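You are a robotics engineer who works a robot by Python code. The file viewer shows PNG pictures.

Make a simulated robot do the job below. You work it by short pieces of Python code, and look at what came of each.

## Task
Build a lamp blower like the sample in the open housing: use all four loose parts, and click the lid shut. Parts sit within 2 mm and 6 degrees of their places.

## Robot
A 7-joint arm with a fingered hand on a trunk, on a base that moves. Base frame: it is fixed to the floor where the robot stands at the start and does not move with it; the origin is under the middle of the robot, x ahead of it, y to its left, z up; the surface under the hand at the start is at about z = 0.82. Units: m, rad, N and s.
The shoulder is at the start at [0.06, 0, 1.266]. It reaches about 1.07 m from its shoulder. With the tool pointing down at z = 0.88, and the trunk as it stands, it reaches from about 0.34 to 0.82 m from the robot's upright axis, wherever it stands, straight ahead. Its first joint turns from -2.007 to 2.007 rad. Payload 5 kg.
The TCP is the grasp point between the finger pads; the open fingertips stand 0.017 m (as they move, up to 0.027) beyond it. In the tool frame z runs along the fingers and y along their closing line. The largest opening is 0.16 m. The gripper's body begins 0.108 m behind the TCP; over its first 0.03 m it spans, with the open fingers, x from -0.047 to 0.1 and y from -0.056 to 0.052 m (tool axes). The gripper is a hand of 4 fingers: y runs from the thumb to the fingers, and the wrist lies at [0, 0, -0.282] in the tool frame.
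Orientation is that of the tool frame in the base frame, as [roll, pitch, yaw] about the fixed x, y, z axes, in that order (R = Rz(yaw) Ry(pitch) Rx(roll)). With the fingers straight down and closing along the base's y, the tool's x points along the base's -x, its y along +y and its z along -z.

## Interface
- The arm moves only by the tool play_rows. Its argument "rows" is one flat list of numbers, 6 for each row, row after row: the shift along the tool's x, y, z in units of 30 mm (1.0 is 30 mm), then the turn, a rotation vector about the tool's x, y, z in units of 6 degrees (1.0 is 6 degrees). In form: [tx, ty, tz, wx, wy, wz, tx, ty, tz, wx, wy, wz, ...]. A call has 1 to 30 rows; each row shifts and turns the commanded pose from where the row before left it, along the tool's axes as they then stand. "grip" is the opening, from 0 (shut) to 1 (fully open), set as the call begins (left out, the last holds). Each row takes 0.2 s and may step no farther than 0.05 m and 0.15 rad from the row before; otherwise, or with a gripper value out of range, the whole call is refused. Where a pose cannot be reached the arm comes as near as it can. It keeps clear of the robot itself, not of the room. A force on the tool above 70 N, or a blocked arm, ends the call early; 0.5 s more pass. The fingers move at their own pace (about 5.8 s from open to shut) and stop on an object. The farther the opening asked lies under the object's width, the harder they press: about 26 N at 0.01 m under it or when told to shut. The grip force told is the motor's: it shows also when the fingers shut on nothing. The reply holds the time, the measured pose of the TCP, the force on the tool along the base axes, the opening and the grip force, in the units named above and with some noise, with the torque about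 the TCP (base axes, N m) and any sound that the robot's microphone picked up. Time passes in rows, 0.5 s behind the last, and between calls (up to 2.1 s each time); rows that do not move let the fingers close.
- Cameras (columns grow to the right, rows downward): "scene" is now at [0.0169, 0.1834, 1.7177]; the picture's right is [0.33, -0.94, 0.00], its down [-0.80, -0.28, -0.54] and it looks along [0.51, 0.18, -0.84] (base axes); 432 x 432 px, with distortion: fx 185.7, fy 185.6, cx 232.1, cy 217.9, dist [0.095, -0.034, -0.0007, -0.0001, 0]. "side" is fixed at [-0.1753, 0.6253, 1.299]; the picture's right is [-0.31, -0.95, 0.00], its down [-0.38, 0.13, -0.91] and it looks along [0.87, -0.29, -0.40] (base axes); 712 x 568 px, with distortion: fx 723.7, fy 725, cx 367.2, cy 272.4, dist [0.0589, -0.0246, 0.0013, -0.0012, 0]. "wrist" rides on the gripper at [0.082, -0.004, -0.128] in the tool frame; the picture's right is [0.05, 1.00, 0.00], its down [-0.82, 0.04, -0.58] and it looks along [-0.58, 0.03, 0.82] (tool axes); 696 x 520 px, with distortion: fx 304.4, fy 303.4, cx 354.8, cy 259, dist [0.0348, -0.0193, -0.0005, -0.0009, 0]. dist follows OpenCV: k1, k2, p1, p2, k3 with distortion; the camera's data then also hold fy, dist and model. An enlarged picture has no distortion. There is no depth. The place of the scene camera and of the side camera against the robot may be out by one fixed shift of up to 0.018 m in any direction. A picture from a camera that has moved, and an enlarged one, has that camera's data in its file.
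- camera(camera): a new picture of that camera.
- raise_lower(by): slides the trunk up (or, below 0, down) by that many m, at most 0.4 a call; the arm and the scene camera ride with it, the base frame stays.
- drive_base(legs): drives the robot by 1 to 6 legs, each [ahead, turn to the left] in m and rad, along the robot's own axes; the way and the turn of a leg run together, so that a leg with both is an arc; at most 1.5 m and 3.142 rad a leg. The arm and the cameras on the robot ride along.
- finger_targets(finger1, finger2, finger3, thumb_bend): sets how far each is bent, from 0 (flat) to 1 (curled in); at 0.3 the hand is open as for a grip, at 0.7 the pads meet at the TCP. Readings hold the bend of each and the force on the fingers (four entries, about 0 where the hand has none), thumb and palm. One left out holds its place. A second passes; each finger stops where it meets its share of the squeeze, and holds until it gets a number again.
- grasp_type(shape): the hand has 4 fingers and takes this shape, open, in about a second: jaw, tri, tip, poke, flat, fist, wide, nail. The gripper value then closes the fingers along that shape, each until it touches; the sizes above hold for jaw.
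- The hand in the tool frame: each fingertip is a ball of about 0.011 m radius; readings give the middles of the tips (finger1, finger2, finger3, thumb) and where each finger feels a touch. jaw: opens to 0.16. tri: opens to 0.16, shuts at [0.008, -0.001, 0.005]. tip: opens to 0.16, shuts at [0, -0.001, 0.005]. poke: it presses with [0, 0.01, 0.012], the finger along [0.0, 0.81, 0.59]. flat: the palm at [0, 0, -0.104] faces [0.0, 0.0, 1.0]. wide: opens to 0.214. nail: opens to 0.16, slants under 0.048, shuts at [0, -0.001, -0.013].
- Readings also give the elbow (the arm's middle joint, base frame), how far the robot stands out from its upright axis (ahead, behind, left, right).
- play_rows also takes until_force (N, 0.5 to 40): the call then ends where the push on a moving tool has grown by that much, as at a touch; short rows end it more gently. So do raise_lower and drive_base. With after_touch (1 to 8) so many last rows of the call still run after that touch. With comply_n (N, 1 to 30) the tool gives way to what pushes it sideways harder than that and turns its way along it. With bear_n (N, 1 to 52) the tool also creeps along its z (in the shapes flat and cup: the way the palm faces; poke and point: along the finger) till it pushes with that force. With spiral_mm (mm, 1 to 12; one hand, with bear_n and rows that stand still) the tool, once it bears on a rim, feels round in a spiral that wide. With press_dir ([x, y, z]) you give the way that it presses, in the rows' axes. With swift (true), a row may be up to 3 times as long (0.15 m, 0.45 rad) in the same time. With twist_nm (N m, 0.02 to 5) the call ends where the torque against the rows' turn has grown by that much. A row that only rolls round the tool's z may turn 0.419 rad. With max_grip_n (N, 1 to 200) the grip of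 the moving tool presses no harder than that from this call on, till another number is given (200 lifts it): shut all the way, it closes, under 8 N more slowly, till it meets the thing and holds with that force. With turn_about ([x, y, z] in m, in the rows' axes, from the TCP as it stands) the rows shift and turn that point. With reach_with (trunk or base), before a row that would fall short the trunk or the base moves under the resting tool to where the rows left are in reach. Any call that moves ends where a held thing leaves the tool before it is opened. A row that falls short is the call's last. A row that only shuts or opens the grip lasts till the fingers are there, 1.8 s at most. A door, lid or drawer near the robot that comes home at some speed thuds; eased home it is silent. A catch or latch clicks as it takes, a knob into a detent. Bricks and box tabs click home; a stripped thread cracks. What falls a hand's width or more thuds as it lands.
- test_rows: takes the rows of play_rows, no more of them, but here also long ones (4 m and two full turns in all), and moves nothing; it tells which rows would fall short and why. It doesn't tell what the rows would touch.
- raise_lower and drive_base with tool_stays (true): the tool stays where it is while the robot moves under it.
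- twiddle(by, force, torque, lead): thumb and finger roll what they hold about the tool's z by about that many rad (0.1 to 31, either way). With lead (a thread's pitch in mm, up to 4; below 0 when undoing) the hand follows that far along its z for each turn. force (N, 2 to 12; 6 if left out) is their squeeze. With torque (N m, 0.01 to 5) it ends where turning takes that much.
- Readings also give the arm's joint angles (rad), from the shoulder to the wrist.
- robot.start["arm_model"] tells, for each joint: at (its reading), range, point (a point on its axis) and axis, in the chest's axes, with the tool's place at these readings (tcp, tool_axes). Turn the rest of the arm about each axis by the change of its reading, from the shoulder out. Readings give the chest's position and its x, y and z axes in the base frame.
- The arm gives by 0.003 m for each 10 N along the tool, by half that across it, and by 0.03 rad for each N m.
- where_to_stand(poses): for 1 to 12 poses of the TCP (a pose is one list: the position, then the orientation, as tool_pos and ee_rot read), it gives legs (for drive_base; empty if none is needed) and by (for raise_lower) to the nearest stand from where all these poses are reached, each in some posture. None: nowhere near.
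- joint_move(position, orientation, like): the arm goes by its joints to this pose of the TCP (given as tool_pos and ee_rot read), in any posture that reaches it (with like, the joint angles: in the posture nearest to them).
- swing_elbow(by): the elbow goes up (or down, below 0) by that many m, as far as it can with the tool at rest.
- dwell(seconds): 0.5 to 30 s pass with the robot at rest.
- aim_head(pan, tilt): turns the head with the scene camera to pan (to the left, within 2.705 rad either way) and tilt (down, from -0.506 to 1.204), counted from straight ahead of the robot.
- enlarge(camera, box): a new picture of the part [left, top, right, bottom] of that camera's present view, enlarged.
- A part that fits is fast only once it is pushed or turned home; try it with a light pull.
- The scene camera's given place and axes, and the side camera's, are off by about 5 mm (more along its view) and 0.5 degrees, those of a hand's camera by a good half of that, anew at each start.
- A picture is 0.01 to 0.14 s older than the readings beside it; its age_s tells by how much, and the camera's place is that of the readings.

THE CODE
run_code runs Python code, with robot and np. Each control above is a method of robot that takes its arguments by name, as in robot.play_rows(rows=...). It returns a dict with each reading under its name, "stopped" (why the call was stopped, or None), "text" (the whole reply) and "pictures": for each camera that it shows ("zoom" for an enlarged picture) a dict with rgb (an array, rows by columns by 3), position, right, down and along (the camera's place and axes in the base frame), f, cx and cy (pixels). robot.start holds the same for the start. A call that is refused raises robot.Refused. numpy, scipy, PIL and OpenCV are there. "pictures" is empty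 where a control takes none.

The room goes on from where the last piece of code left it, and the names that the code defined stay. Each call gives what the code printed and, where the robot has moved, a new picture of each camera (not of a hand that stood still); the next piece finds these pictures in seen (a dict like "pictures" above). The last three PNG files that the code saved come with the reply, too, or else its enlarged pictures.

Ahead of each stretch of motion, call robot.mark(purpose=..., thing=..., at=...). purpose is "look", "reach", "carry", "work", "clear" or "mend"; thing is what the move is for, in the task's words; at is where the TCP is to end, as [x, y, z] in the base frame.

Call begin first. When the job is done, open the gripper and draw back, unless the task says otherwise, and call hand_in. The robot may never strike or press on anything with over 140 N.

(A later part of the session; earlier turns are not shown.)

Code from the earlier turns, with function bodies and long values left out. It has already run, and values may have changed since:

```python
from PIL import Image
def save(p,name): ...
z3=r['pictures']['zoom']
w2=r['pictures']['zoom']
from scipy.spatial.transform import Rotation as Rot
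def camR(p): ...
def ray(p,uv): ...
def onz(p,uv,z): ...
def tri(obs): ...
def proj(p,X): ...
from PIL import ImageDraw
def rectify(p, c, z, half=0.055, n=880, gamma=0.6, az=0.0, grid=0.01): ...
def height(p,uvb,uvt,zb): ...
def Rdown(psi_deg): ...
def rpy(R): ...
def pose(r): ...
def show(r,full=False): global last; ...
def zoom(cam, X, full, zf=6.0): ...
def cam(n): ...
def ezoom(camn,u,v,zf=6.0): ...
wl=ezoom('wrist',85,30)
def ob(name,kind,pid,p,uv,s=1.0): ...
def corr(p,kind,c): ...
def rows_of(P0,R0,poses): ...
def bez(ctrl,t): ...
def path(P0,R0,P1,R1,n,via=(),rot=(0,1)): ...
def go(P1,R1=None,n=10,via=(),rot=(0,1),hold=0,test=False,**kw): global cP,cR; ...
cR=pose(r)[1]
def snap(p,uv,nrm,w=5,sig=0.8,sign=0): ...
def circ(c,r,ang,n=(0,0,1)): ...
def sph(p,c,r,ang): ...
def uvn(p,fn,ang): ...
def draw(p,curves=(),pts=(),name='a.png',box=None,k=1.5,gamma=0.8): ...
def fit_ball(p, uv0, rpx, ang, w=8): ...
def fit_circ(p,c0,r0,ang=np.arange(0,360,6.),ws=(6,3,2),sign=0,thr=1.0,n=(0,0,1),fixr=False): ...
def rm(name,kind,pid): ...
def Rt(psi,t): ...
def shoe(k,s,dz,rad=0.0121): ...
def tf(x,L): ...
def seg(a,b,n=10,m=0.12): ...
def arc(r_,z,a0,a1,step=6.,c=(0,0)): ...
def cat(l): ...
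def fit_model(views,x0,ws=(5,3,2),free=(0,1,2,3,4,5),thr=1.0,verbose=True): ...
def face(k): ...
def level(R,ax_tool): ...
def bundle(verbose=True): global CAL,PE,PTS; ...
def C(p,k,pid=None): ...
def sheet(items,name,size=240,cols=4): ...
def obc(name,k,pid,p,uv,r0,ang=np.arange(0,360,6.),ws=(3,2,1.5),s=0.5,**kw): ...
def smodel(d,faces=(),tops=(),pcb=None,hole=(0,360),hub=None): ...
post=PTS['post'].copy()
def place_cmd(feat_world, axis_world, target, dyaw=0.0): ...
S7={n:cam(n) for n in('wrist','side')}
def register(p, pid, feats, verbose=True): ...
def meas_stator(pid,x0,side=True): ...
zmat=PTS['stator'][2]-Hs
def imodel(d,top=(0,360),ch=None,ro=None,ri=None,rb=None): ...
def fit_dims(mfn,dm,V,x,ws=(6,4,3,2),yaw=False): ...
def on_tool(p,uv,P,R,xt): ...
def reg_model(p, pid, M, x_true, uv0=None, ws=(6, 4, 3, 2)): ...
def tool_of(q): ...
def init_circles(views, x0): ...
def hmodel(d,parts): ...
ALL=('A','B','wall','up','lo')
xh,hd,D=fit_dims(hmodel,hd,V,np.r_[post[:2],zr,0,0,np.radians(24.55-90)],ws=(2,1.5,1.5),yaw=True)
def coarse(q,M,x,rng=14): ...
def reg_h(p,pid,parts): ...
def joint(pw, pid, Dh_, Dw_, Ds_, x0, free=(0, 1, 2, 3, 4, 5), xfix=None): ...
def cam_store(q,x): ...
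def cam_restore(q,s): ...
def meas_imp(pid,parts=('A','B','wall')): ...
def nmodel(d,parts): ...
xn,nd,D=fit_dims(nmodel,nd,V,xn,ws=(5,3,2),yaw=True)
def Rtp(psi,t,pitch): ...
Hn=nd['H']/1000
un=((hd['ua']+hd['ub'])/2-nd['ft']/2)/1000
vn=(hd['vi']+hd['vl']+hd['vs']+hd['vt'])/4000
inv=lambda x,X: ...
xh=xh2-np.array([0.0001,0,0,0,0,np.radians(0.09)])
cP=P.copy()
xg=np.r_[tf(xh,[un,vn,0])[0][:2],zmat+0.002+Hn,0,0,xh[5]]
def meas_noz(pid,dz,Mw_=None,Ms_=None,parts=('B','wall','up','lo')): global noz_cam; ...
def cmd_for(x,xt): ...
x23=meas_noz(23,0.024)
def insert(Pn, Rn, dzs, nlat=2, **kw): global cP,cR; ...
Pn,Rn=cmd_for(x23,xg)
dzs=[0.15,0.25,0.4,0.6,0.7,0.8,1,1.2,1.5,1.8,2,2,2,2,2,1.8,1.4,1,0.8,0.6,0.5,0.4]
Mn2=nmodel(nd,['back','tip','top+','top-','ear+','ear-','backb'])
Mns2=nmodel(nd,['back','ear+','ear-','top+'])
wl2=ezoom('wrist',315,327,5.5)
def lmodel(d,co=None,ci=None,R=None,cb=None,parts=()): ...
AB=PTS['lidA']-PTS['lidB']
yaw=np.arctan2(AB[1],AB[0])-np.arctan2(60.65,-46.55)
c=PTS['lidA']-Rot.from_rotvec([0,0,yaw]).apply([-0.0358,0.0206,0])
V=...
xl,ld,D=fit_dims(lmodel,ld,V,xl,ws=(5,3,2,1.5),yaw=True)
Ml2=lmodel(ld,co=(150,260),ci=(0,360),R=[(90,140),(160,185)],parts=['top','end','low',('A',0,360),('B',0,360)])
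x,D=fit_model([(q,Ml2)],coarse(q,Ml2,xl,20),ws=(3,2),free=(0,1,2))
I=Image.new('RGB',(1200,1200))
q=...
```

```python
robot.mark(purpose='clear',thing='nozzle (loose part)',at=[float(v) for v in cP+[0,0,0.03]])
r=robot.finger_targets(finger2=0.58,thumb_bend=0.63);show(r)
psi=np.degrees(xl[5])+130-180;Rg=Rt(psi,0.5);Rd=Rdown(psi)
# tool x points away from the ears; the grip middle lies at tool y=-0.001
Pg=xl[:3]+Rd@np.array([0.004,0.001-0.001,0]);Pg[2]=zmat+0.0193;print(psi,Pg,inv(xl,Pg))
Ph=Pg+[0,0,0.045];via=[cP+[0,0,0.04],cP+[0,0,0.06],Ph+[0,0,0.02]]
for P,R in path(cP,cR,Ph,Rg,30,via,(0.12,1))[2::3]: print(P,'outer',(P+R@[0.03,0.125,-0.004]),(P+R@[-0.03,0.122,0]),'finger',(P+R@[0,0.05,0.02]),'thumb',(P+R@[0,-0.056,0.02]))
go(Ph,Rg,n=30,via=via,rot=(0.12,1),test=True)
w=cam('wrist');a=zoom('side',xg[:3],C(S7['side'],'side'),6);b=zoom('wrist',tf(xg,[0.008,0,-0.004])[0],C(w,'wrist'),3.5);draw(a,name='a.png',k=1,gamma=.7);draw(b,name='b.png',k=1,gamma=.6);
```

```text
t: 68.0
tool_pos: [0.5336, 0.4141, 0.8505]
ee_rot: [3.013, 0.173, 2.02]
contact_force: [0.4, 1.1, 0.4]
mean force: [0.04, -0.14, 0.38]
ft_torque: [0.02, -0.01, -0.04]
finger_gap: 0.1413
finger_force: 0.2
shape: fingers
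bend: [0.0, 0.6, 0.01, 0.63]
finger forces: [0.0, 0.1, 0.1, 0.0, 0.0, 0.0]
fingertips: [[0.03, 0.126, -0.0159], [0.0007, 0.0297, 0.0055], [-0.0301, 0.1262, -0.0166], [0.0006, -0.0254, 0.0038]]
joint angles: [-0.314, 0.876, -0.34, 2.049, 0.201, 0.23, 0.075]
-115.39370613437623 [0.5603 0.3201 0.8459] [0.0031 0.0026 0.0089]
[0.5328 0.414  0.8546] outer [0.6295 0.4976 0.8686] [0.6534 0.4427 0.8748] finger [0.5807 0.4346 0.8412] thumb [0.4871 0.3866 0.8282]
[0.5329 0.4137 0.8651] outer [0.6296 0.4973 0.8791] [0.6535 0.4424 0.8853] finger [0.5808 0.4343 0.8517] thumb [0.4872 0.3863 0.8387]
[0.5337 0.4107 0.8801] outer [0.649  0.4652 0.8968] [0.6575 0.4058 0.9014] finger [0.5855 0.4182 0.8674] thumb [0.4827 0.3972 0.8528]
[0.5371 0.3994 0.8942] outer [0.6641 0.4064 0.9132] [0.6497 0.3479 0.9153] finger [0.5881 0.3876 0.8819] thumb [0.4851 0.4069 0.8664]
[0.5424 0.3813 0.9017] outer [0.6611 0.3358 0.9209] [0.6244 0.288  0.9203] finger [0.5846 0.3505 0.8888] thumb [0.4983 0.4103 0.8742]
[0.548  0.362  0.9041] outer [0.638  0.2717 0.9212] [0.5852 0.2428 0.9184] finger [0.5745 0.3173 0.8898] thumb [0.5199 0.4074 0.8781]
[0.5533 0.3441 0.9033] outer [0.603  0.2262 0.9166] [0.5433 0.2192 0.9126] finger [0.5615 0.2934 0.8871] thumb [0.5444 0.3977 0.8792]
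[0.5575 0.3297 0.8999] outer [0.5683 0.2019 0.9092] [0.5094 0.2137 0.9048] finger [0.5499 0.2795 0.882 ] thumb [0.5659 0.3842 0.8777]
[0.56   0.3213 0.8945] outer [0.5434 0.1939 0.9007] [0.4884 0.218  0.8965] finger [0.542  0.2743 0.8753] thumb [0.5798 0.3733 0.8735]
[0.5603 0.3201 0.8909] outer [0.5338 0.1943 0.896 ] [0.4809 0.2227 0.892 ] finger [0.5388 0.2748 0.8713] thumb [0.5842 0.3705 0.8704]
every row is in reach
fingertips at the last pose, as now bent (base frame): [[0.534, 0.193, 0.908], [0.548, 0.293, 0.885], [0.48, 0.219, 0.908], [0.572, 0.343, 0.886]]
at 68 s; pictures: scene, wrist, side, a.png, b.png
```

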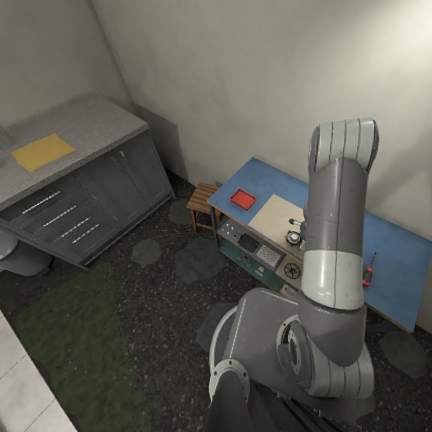

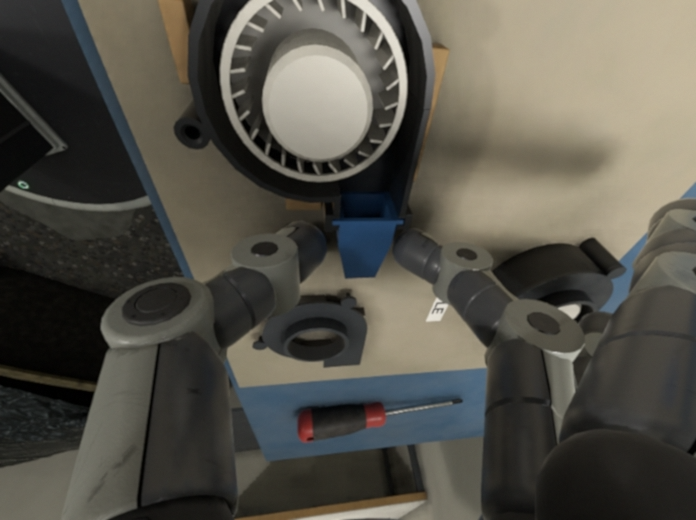

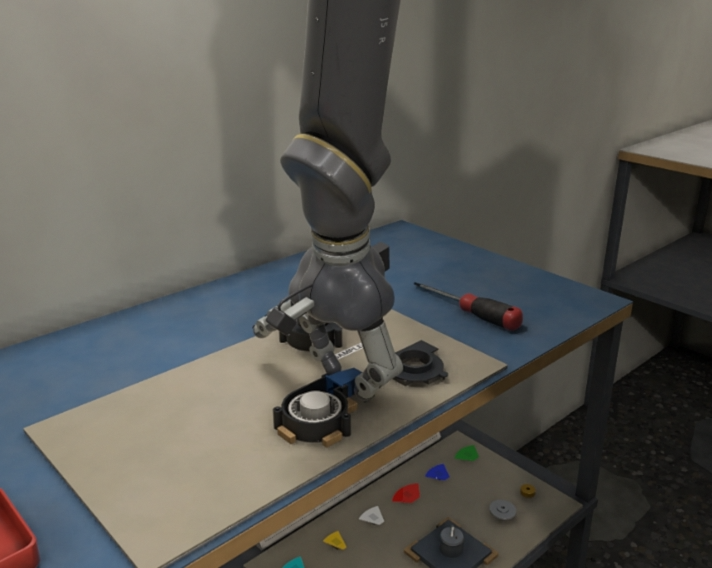

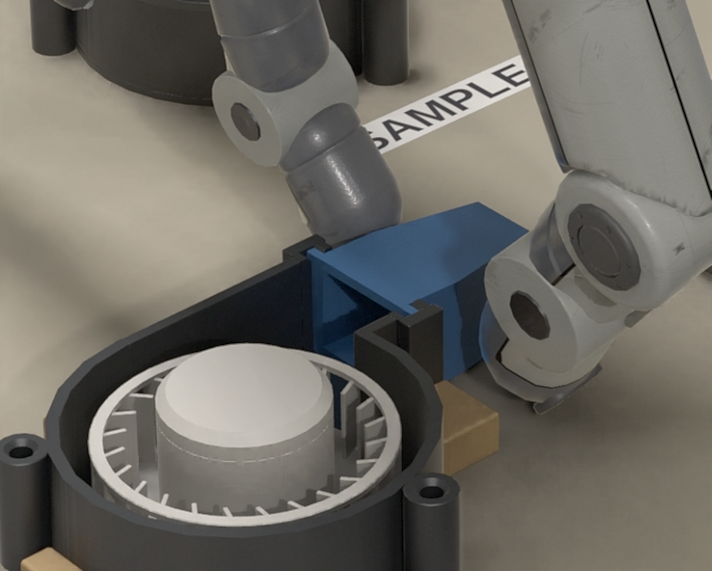

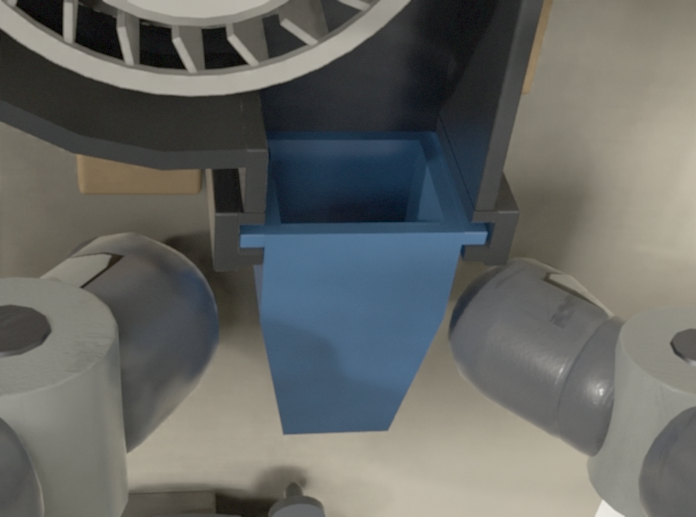

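```python
robot.mark(purpose='reach',thing='lid',at=[float(v) for v in Pg])
r=go(Ph,Rg,n=30,via=via,rot=(0.12,1),grip=0.55)
if not r['stopped'] and r['shape']=='tip':
    r=go(Pg+[0,0,0.004],n=8,until_force=3,hold=2)
r26=r;w=cam('wrist');X=xl[:3];a26=zoom('side',X,C(S7['side'],'side'),5.5);b26=zoom('wrist',X,C(w,'wrist'),2.4)
draw(a26,name='a.png',k=1,gamma=.7);draw(b26,name='b.png',k=1,gamma=.7);
```

```text
t: 74.8
tool_pos: [0.5612, 0.3199, 0.8914]
ee_rot: [3.128, 0.003, -0.441]
contact_force: [0.7, -0.5, -0.7]
ft_torque: [0.0, 0.0, 0.01]
finger_gap: 0.0913
finger_force: 0.0
shape: tip
bend: [0.01, 0.48, 0.01, 0.47]
finger forces: [0.0, 0.1, 0.0, 0.0, 0.0, 0.1]
fingertips: [[0.0305, 0.1251, -0.0155], [-0.0002, 0.0542, 0.0057], [-0.0301, 0.1244, -0.0152], [0.0002, -0.058, 0.0043]]
joint angles: [-0.349, 0.925, -0.766, 2.079, 0.934, 0.761, 1.34]
joints allow a turn about the tool's z of: [1.92, -6.109]
cmd [0.5603 0.3201 0.8909] err [ 0.8914 -0.1802  0.4893] rot err deg [-0.1785  0.2746  0.1267]
t: 77.3
tool_pos: [0.5609, 0.3204, 0.8486]
ee_rot: [3.128, 0.003, -0.439]
contact_force: [0.3, -0.4, -0.2]
mean force: [0.11, -0.24, -0.12]
ft_torque: [0.03, 0.0, 0.01]
finger_gap: 0.0913
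finger_force: 0.0
shape: tip
bend: [0.01, 0.48, 0.01, 0.47]
finger forces: [0.1, 0.0, 0.0, 0.1, 0.0, 0.0]
fingertips: [[0.0305, 0.1251, -0.0155], [-0.0002, 0.0542, 0.0057], [-0.0301, 0.1244, -0.0152], [0.0002, -0.058, 0.0043]]
joint angles: [-0.295, 1.004, -0.691, 2.046, 1.04, 0.703, 1.292]
joints allow a turn about the tool's z of: [1.92, -6.109]
cmd [0.5603 0.3201 0.8499] err [ 0.5914  0.3198 -1.3107] rot err deg [-0.1787  0.2745  0.2413]
at 77 s; pictures: scene, wrist, side, a.png, b.png
```

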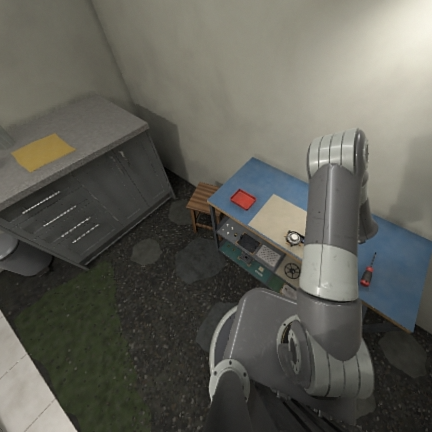

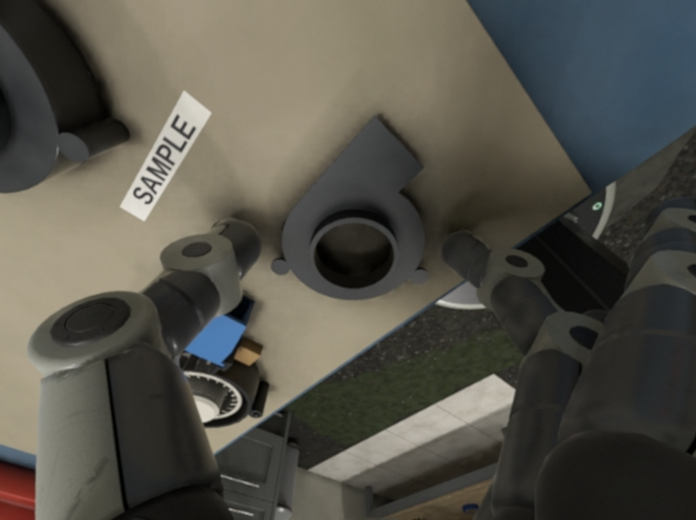

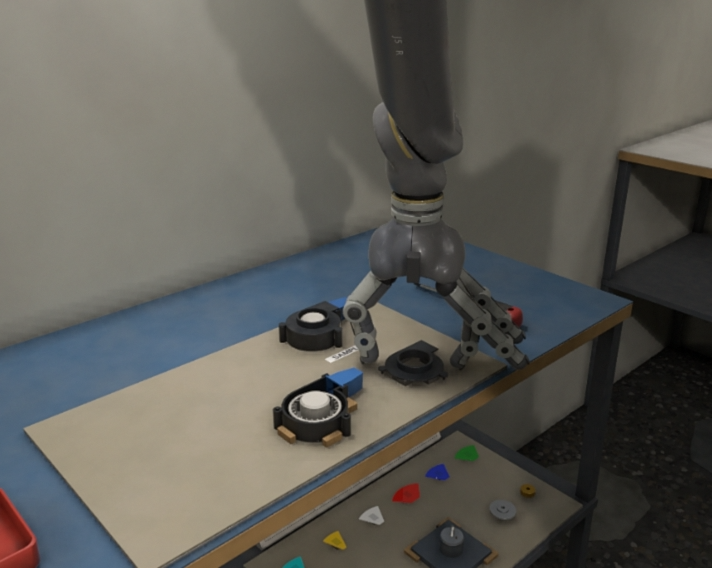

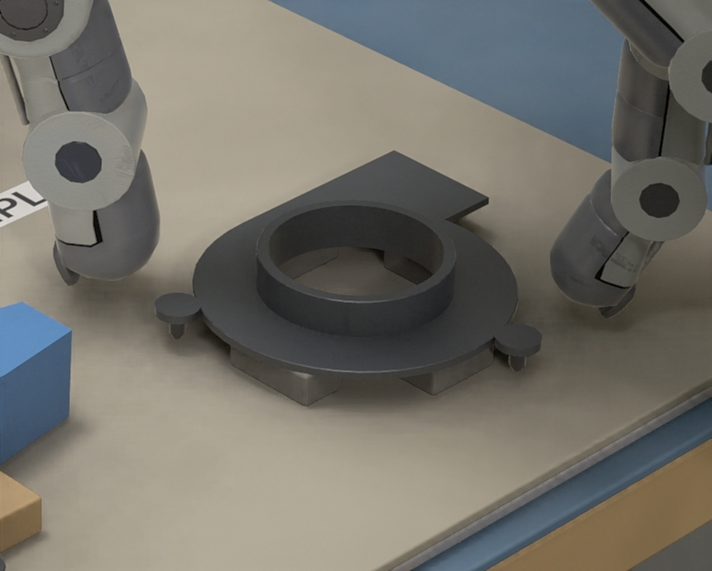

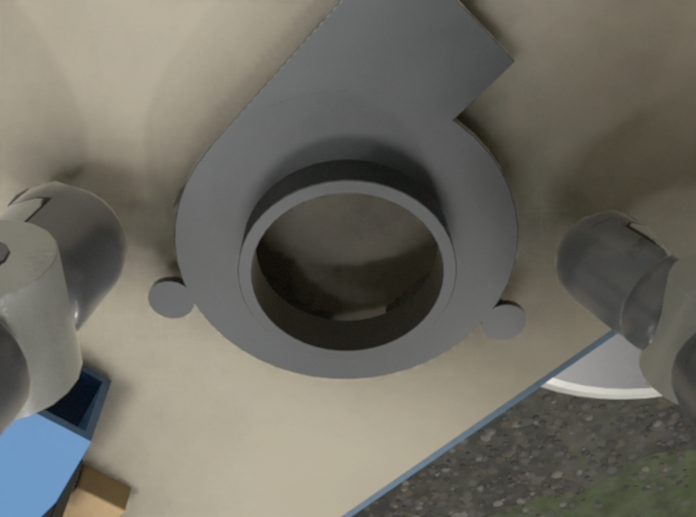

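```python
Mlw=lmodel(ld,co=(-40,120),ci=(0,360),R=[(90,108),(162,275),(335,365)],parts=['top','end','low',('A',100,270),('B',170,340)])
q=C(b26,'wrist');x,D=fit_model([(q,Mlw)],coarse(q,Mlw,xl,20),ws=(3,2,2));joint(b26,26,D,[],[],xl,free=(),xfix=xl);qw=C(b26,'wrist',26);qs=C(a26,'side');P,R=tool_of(qw);print(P,(P-cP)*1000)
A=[fit_ball(b26,(610,263),50,np.arange(135,262,4.),5),fit_ball(b26,(59,245),62,np.arange(-80,30,4.),5),fit_ball(a26,(593,263),43,np.arange(90,200,5.),5),fit_ball(a26,(108,229),51,np.arange(0,110,5.),5)]
for n,i in(('f',0),('t',1)):
    X,e=tri([(qw,A[i][0][:2]),(qs,A[i+2][0][:2])]);print(n,Rd.T@(X-xl[:3])*1000,e,'over mat',(X[2]-zmat)*1000)
for t in([0,0.0545,0.006],[0,-0.0582,0.0042]): print(Rd.T@(P+R@t-xl[:3])*1000)
for n,uv,xt in [('fball',A[2][0][:2],0),('fnail',(606,318),-.004),('tball',A[3][0][:2],0),('tnail',(71,286),-.004)]: print(n,on_tool(qs,uv,P,R,xt))
hs3=zoom('side',post+[0.025,-0.02,0],C(S7['side'],'side'),6);q=C(hs3,'side')
xh3,D=fit_model([(q,hmodel(hd,ALL))],coarse(q,hmodel(hd,ALL),xh,4)*[1,1,0,1,1,1]+[0,0,xh[2],0,0,0],ws=(3,2,1.5),free=(0,1,5),thr=0.7);print((xh3-xh)*1000)
M=nmodel(nd,['back','tip','top+','top-','ear+','ear-','vt-']);M=cat([M,seg([0.016,-0.01232,-Hn],[0.038,-0.0082,-Hn],10)])
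x0=np.r_[tf(xh3,[un+0.0003,vn,0])[0][:2],zmat+0.002+Hn,(Rot.from_rotvec(xh3[3:])*Rot.from_rotvec([0,0.02,0])).as_rotvec()]
xx,D2=fit_model([(q,M)],x0,ws=(4,3,2),free=(1,2,3,4,5),thr=0.7);print(inv(xh3,xx[:3])*1000,np.degrees((Rot.from_rotvec(xh3[3:]).inv()*Rot.from_rotvec(xx[3:])).as_rotvec()))
draw(q,[proj(q,tf(xh3,hmodel(hd,ALL)[0])),proj(q,tf(xx,M[0]))],[],'a.png',k=1.6,gamma=.6);
```

```text
fit [0.5565 0.3219 0.835 ] [  0.0562   0.0368 -65.5933] med 0.18 n 223
joint cam [-0.1522  0.9447 -1.7515 -0.3129  1.2599 -1.7145] med 0.15 [0.5567 0.3218 0.837 ] [  0.       0.     -65.3937]
[0.5617 0.3195 0.8503] [ 1.4007 -0.586   0.3485]
f [ 5.3179 53.6485 -7.372 ] [0.5, 0.5] over mat 17.77859882551669
t [  4.2786 -58.0385  -8.4114] [0.6, 0.6] over mat 18.81803517205305
[ 5.7734 54.5017 -7.953 ]
[  5.2056 -58.2108  -8.2834]
fball [ 0.     53.2134  7.0267]
fnail [-4.     56.783  19.3909]
tball [  0.     -57.6072   4.8514]
tnail [ -4.     -65.3081  18.7558]
fit [0.4908 0.4661 0.8507] [  0.       0.     -64.7613] med 0.24 n 141
[ 0.5146 -0.6538  0.      0.      0.      4.6502]
fit [0.5298 0.4336 0.8505] [  1.2248   1.7816 -64.8022] med 0.01 n 110
[45.9388 21.4346 -0.1376] [ 0.0761  2.0472 -0.0481]
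at 77 s; pictures: a.png
```

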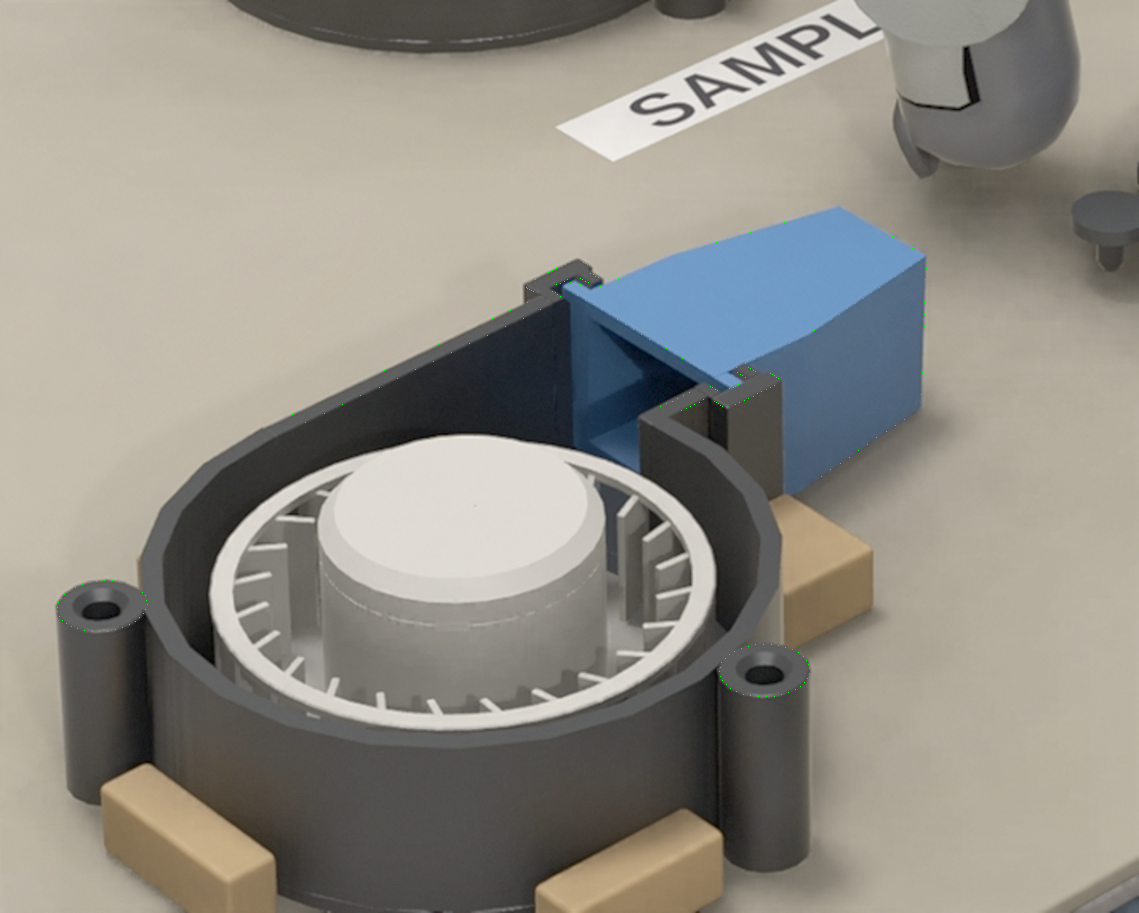

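```python
xh=xh3-np.array([0.0001,0,0,0,0,np.radians(0.09)])
cP=P.copy()
r=go(cP+Rd@np.array([-1.0,-1.0,4.6])/1000,Rt(psi,0.1),n=4,until_force=2.5)
r=robot.play_rows(rows=[0.]*6*5,grip=0.38,max_grip_n=6);show(r)
r27=r;w=cam('wrist');X=xl[:3];a27=zoom('side',X,C(S7['side'],'side'),5.5);b27=zoom('wrist',X+Rd[:,0]*0.008,C(w,'wrist'),2.4)
draw(a27,name='a.png',k=1,gamma=.7);draw(b27,name='b.png',k=1,gamma=.7);
```

```text
t: 78.3
tool_pos: [0.5603, 0.3226, 0.8451]
ee_rot: [3.137, 0.004, -0.439]
contact_force: [0.3, -0.2, -0.2]
ft_torque: [0.01, -0.01, 0.03]
finger_gap: 0.0913
finger_force: 0.0
shape: tip
bend: [0.01, 0.48, 0.01, 0.47]
finger forces: [0.1, 0.0, 0.1, 0.0, 0.0, 0.1]
fingertips: [[0.0305, 0.1251, -0.0155], [-0.0002, 0.0542, 0.0057], [-0.0301, 0.1244, -0.0152], [0.0002, -0.058, 0.0043]]
joint angles: [-0.288, 1.005, -0.677, 2.047, 1.066, 0.689, 1.274]
joints allow a turn about the tool's z of: [1.92, -6.283]
cmd [0.5612 0.3208 0.8457] err [-0.9347  1.7736 -0.5592] rot err deg [-0.0497  0.2769  0.2412]
t: 80.4
tool_pos: [0.5596, 0.3212, 0.8461]
ee_rot: [3.138, 0.004, -0.439]
contact_force: [0.7, -0.7, 2.7]
mean force: [-0.2, -0.12, 0.98]
ft_torque: [0.02, -0.02, -0.02]
finger_gap: 0.0664
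finger_force: 5.0
shape: tip
bend: [0.19, 0.55, 0.19, 0.52]
finger forces: [0.1, 4.7, 0.0, 0.0, 5.0, 0.0]
fingertips: [[0.0298, 0.1045, 0.0006], [-0.0003, 0.0411, 0.0058], [-0.0301, 0.1054, -0.0007], [0.0002, -0.0476, 0.0045]]
touch: [-, [-0.0014, 0.0335, 0.0104], -, [-0.0003, -0.0394, 0.0102]]
joint angles: [-0.288, 1.004, -0.677, 2.049, 1.066, 0.689, 1.274]
joints allow a turn about the tool's z of: [1.92, -6.283]
at 80 s; pictures: scene, wrist, side, a.png, b.png
```

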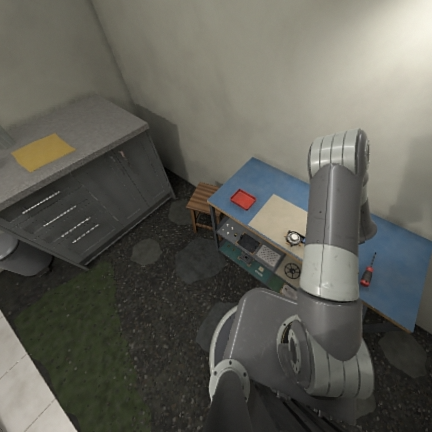

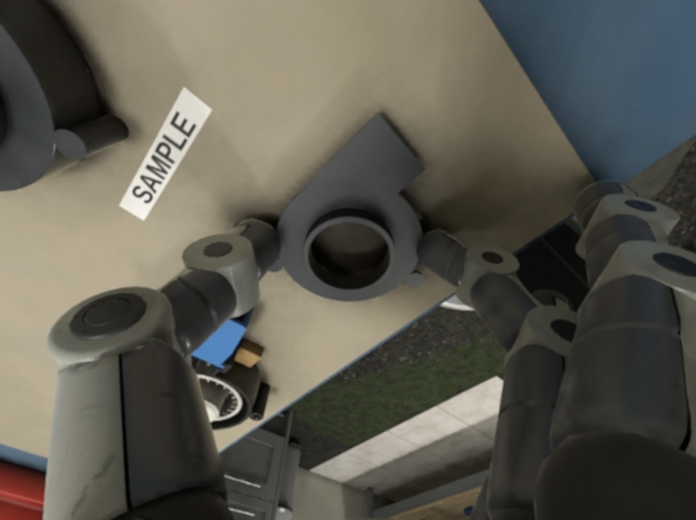

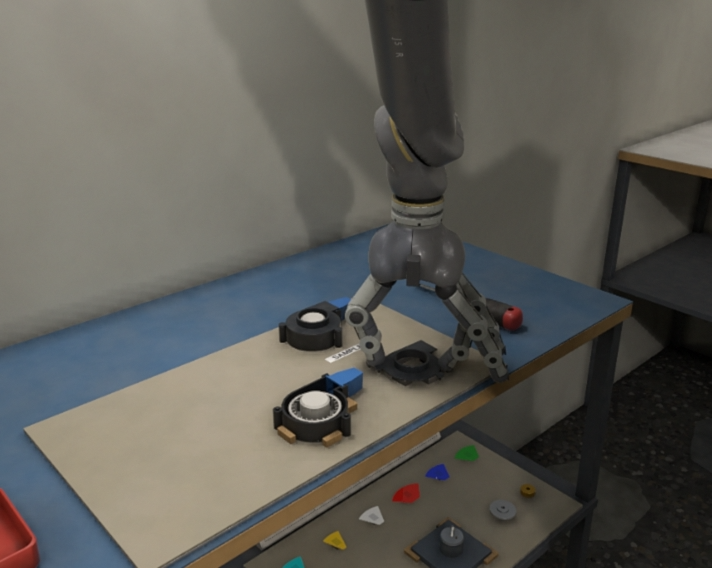

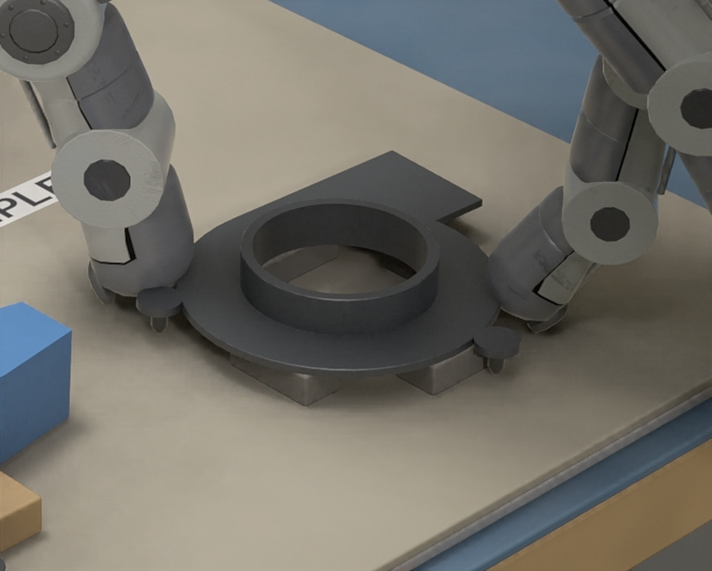

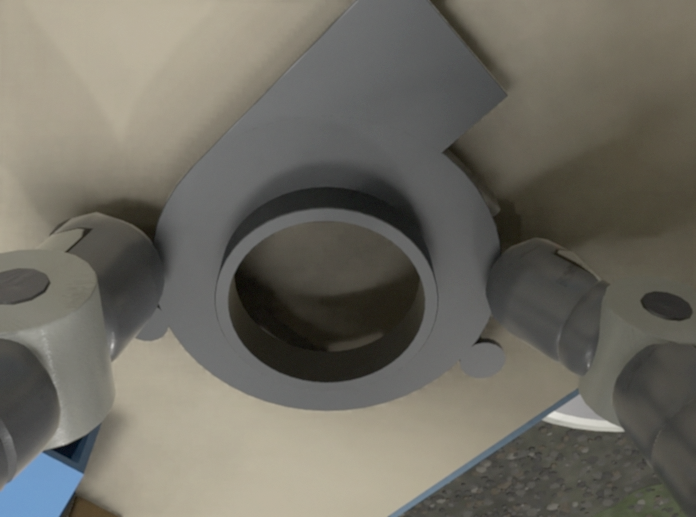

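```python
Mlw=lmodel(ld,co=(-40,120),ci=(0,360),R=[(90,108),(165,272),(335,365)],parts=['top','end','low',('B',170,340)])
def lid_in_hand(b,x0):
    q=C(b,'wrist');x,D=fit_model([(q,Mlw)],coarse(q,Mlw,x0,22),ws=(7,4,3,2,2));P,R=tool_of(q)
    print('lid in tool',R.T@(x[:3]-P)*1000,'axis',np.degrees(R.T@Rot.from_rotvec(x[3:]).as_matrix()[:,2])[:2]);return x,cam_store(q,x),q,D
x27,lid_cam,q,D=lid_in_hand(b27,xl+[0,0,0,0,0,-0.03])
xlg=np.r_[tf(xh,[(hd['bAu']+hd['bBu']-ld['Au']-ld['Bu'])/2000,(hd['bAv']+hd['bBv']-ld['Av']-ld['Bv'])/2000,0.002])[0],0,0,xh[5]];print(xlg)
robot.mark(purpose='carry',thing='lid',at=[float(v) for v in xlg[:3]+cP-x27[:3]])
r=go(cP+[0,0,0.006],n=4,hold=1)
w=cam('wrist');X=xl[:3]+[0,0,0.006];a28=zoom('side',X,C(S7['side'],'side'),5.5);b28=zoom('wrist',X+Rd[:,0]*0.012,C(w,'wrist'),2.4)
x28,lid_cam,q,D=lid_in_hand(b28,cam_restore(C(b28,'wrist'),lid_cam))
draw(a28,name='a.png',k=1,gamma=.7);draw(q,[proj(q,tf(x28,Mlw[0]))],name='b.png',k=1.3,gamma=.7);
```

```text
fit [0.5588 0.3252 0.8351] [ -0.0028  -0.0204 -68.3718] med 0.2 n 204
lid in tool [-3.4716 -2.4046 10.0305] axis [-0.1819  0.1359]
[ 0.4904  0.4665  0.8527  0.      0.     -1.1319]
t: 81.9
tool_pos: [0.5595, 0.321, 0.8519]
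ee_rot: [3.137, 0.004, -0.441]
contact_force: [-1.4, 0.1, 3.0]
ft_torque: [0.01, -0.02, 0.02]
finger_gap: 0.0543
finger_force: 0.9
shape: tip
bend: [0.16, 0.58, 0.15, 0.55]
finger forces: [0.1, 1.9, 0.0, 0.0, 1.2, 0.1]
fingertips: [[0.0298, 0.1095, -0.0035], [0.0003, 0.0344, 0.0057], [-0.0297, 0.1091, -0.0036], [0.0004, -0.0424, 0.0038]]
touch: [-, [-0.0009, 0.0317, 0.0161], -, [0.0005, -0.0417, 0.0151]]
joint angles: [-0.295, 0.993, -0.688, 2.053, 1.051, 0.698, 1.283]
joints allow a turn about the tool's z of: [1.92, -6.109]
cmd [0.5612 0.3208 0.8517] err [-1.7347  0.1736  0.2408] rot err deg [-0.0494  0.2769  0.1266]
fit [0.5609 0.3265 0.8359] [  0.0623  -0.322  -70.1331] med 0.23 n 211
lid in tool [-3.4793 -4.1263 15.4238] axis [-0.4235  0.2249]
at 82 s; pictures: scene, wrist, side, a.png, b.png
```

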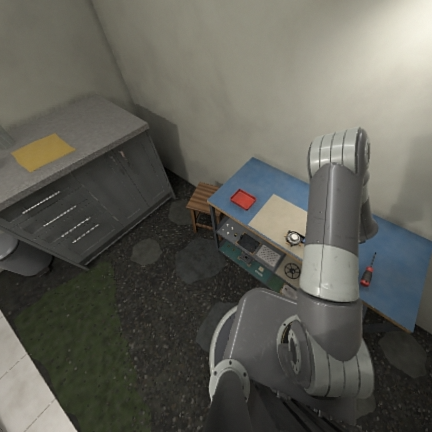

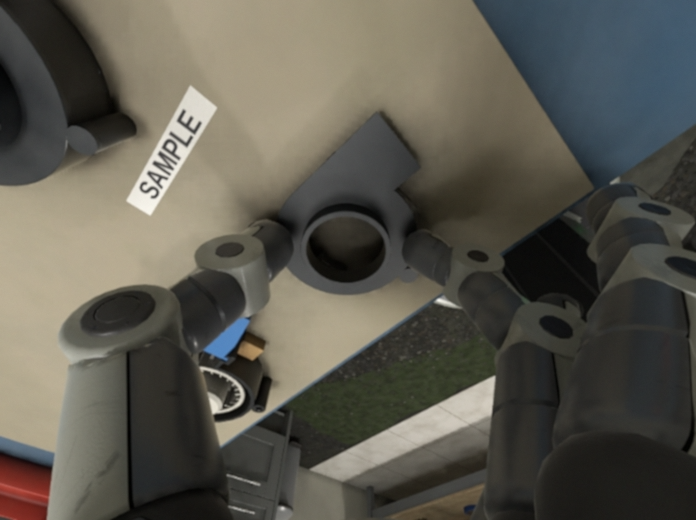

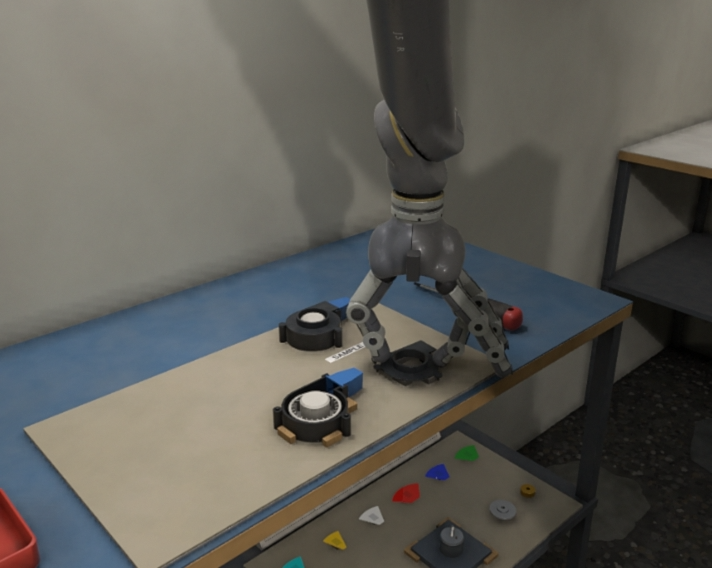

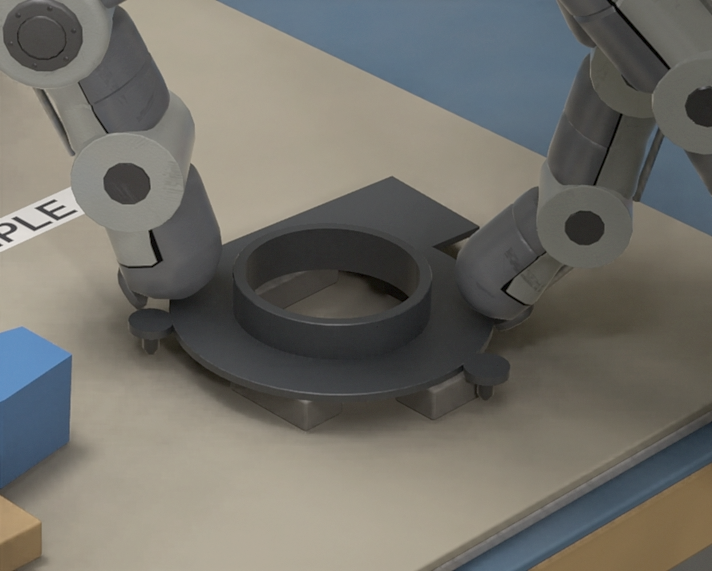

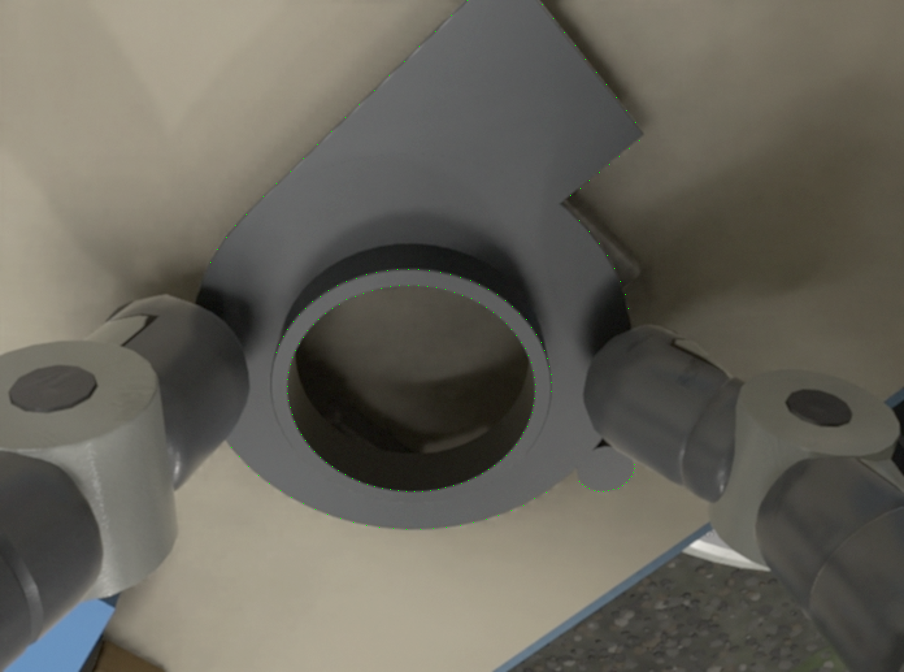

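```python
Mls=lmodel(ld,co=(0,360),ci=(0,360),R=[(165,272)],parts=['top','end','low',('A',30,200),('B',-20,130)])
qs=C(a28,'side');x0=x28.copy();x0[2]=xl[2];x0[3:5]=0;x0=coarse(qs,Mls,x0,14);x0[:3]=onz(qs,proj(qs,x0[:3])[0],xl[2])
xl2,D=fit_model([(qs,Mls)],x0,ws=(3,2,1.5),free=(0,1,5),thr=0.7);print('shift in old lid frame',inv(xl,xl2[:3])*1000)
_,Dw=fit_model([(C(b28,'wrist'),Mlw)],x28,ws=(2,));joint(b28,28,Dw,[],[],xl2,free=(),xfix=xl2);P,R=tool_of(C(b28,'wrist',28));print(P,cP)
q=C(z3,'side')
for nm,uv in [('b bottom near-left',(441,409)),('b bottom near-right',(510,376)),('left block',(297,421)),('left block far',(209,376))]:
    X=onz(q,uv,zmat);print(nm,inv(xl,X)*1000,R.T@(X-P)*1000)
for nm,uv in [('left block top corner',(297,387))]:
    X=onz(q,(297,421),zmat);print(height(q,(297,421),uv,zmat)[1],inv(xl,onz(q,uv,xl[2]-0.002))*1000)
f=zoom('side',P+R@[0,0.035,0.016],C(S7['side'],'side'),12);t_=zoom('side',P+R@[0,-0.043,0.016],C(S7['side'],'side'),12);g=zoom('wrist',P+R@[0,0.035,0.016],C(cam('wrist'),'wrist'),6)
draw(f,name='a.png',k=1,gamma=.55);draw(t_,name='b.png',k=1,gamma=.55);draw(g,name='c.png',k=1,gamma=.55);
```

```text
fit [0.5591 0.3266 0.837 ] [  0.       0.     -69.8756] med 0.33 n 230
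shift in old lid frame [-3.3985  4.2295  0.    ]
fit [0.5609 0.3265 0.8359] [  0.0514  -0.351  -70.1188] med 0.23 n 212
joint cam [ 0.4368  1.5727 -0.1555 -2.8101  0.8296 -1.9969] med 0.18 [0.5591 0.3266 0.837 ] [  0.       0.     -69.8756]
[0.5607 0.3214 0.8526] [0.5612 0.3208 0.8517]
b bottom near-left [ -8.7816 -32.6789 -10.4066] [-31.52    20.5012  26.1894]
b bottom near-right [  9.7508 -33.6953 -10.4066] [-18.0465  33.2662  26.1684]
left block [-32.1634 -17.0043 -10.4066] [-39.208   -6.5782  26.1322]
left block far [-33.3669   5.7005 -10.4066] [-25.4366 -24.6693  26.0021]
0.007581471417105634 [-33.2418 -17.7685  -2.    ]
at 82 s; pictures: a.png, b.png, c.png
```

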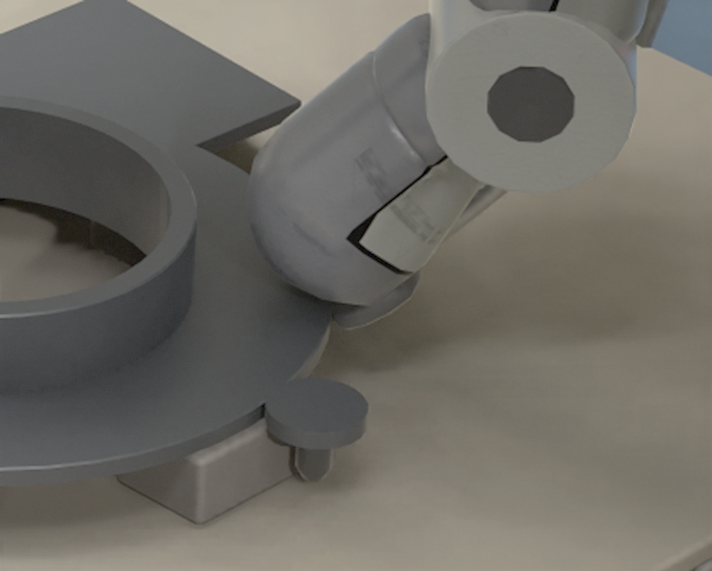

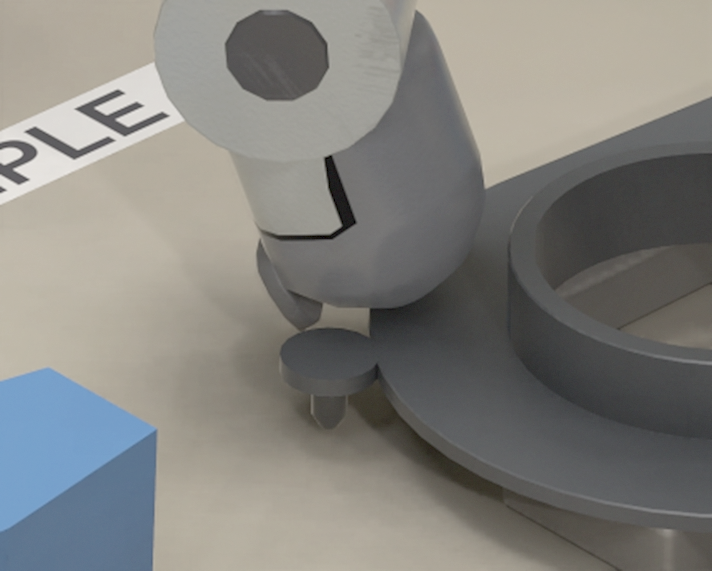

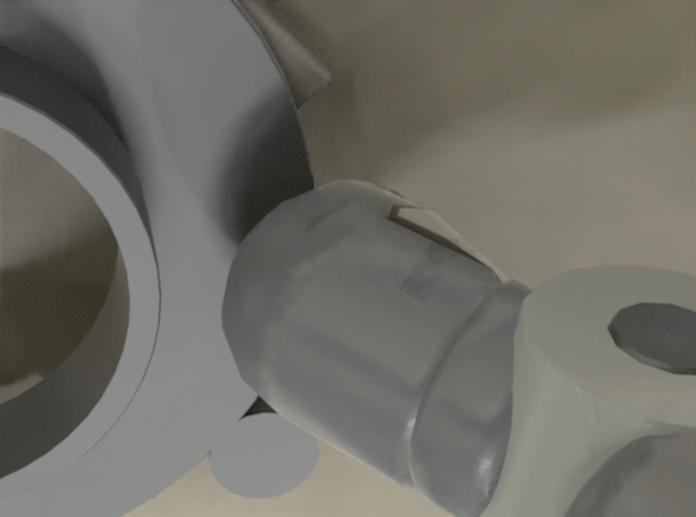

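```python
psi=np.degrees(xl2[5])+127.5-180;Rd=Rdown(psi);Rg=Rt(psi,0.1)
Pg=xl2[:3]+Rd@np.array([0,0.0056,0])+(cP-P)*[1,1,0];Pg[2]=cP[2]-0.0003
robot.mark(purpose='mend',thing='lid',at=[float(v) for v in Pg])
r=go(Pg,Rg,n=9,via=[cP+[0,0,0.006],Pg+[0,0,0.004]],rot=(0.25,0.95),grip=0.48,until_force=4)
r=robot.play_rows(rows=[0.]*6*8,grip=0.2,max_grip_n=6);show(r)
w=cam('wrist');X=xl2[:3];a29=zoom('side',X,C(S7['side'],'side'),6);b29=zoom('wrist',X+Rd[:,0]*0.012,C(w,'wrist'),2.4)
x29,lid_cam,q,D=lid_in_hand(b29,xl2)
draw(a29,name='a.png',k=1.3,gamma=.7);draw(q,[proj(q,tf(x29,Mlw[0]))],name='b.png',k=1.3,gamma=.7);
```

```text
t: 84.5
tool_pos: [0.5554, 0.3213, 0.8495]
ee_rot: [3.136, 0.005, -0.565]
contact_force: [-0.1, 0.8, -0.5]
ft_torque: [-0.02, 0.03, 0.03]
finger_gap: 0.0762
finger_force: 0.0
shape: tip
bend: [0.02, 0.51, 0.01, 0.51]
finger forces: [0.1, 0.0, 0.0, 0.0, 0.0, 0.0]
fingertips: [[0.0301, 0.1232, -0.0127], [0.0005, 0.0479, 0.0065], [-0.0305, 0.124, -0.0142], [0.0007, -0.0509, 0.0036]]
joint angles: [-0.318, 1.005, -0.707, 2.063, 1.079, 0.714, 1.384]
joints allow a turn about the tool's z of: [1.92, -6.283]
cmd [0.5566 0.3213 0.8514] err [-1.2426 -0.0343 -1.8592] rot err deg [-0.0328  0.36    0.0041]
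t: 86.9
tool_pos: [0.557, 0.3219, 0.8513]
ee_rot: [3.136, 0.003, -0.563]
contact_force: [1.0, 0.4, 3.6]
mean force: [-0.14, -0.32, 2.99]
ft_torque: [-0.01, 0.02, 0.0]
finger_gap: 0.0485
finger_force: 5.3
shape: tip
bend: [0.17, 0.59, 0.25, 0.57]
finger forces: [0.0, 7.2, 0.1, 0.0, 6.2, 0.0]
fingertips: [[0.029, 0.1051, -0.0001], [-0.0003, 0.033, 0.0057], [-0.0299, 0.097, 0.0035], [0.0001, -0.0384, 0.0042]]
touch: [-, [0.0007, 0.0319, 0.0165], -, [-0.001, -0.0309, 0.0096]]
joint angles: [-0.319, 1.002, -0.71, 2.063, 1.073, 0.716, 1.388]
joints allow a turn about the tool's z of: [1.92, -6.283]
fit [0.5591 0.3244 0.8334] [  0.0213  -0.1326 -67.4096] med 0.21 n 190
lid in tool [-0.2583 -5.085  16.0553] axis [-0.207   0.3494]
at 87 s; pictures: scene, wrist, side, a.png, b.png
```

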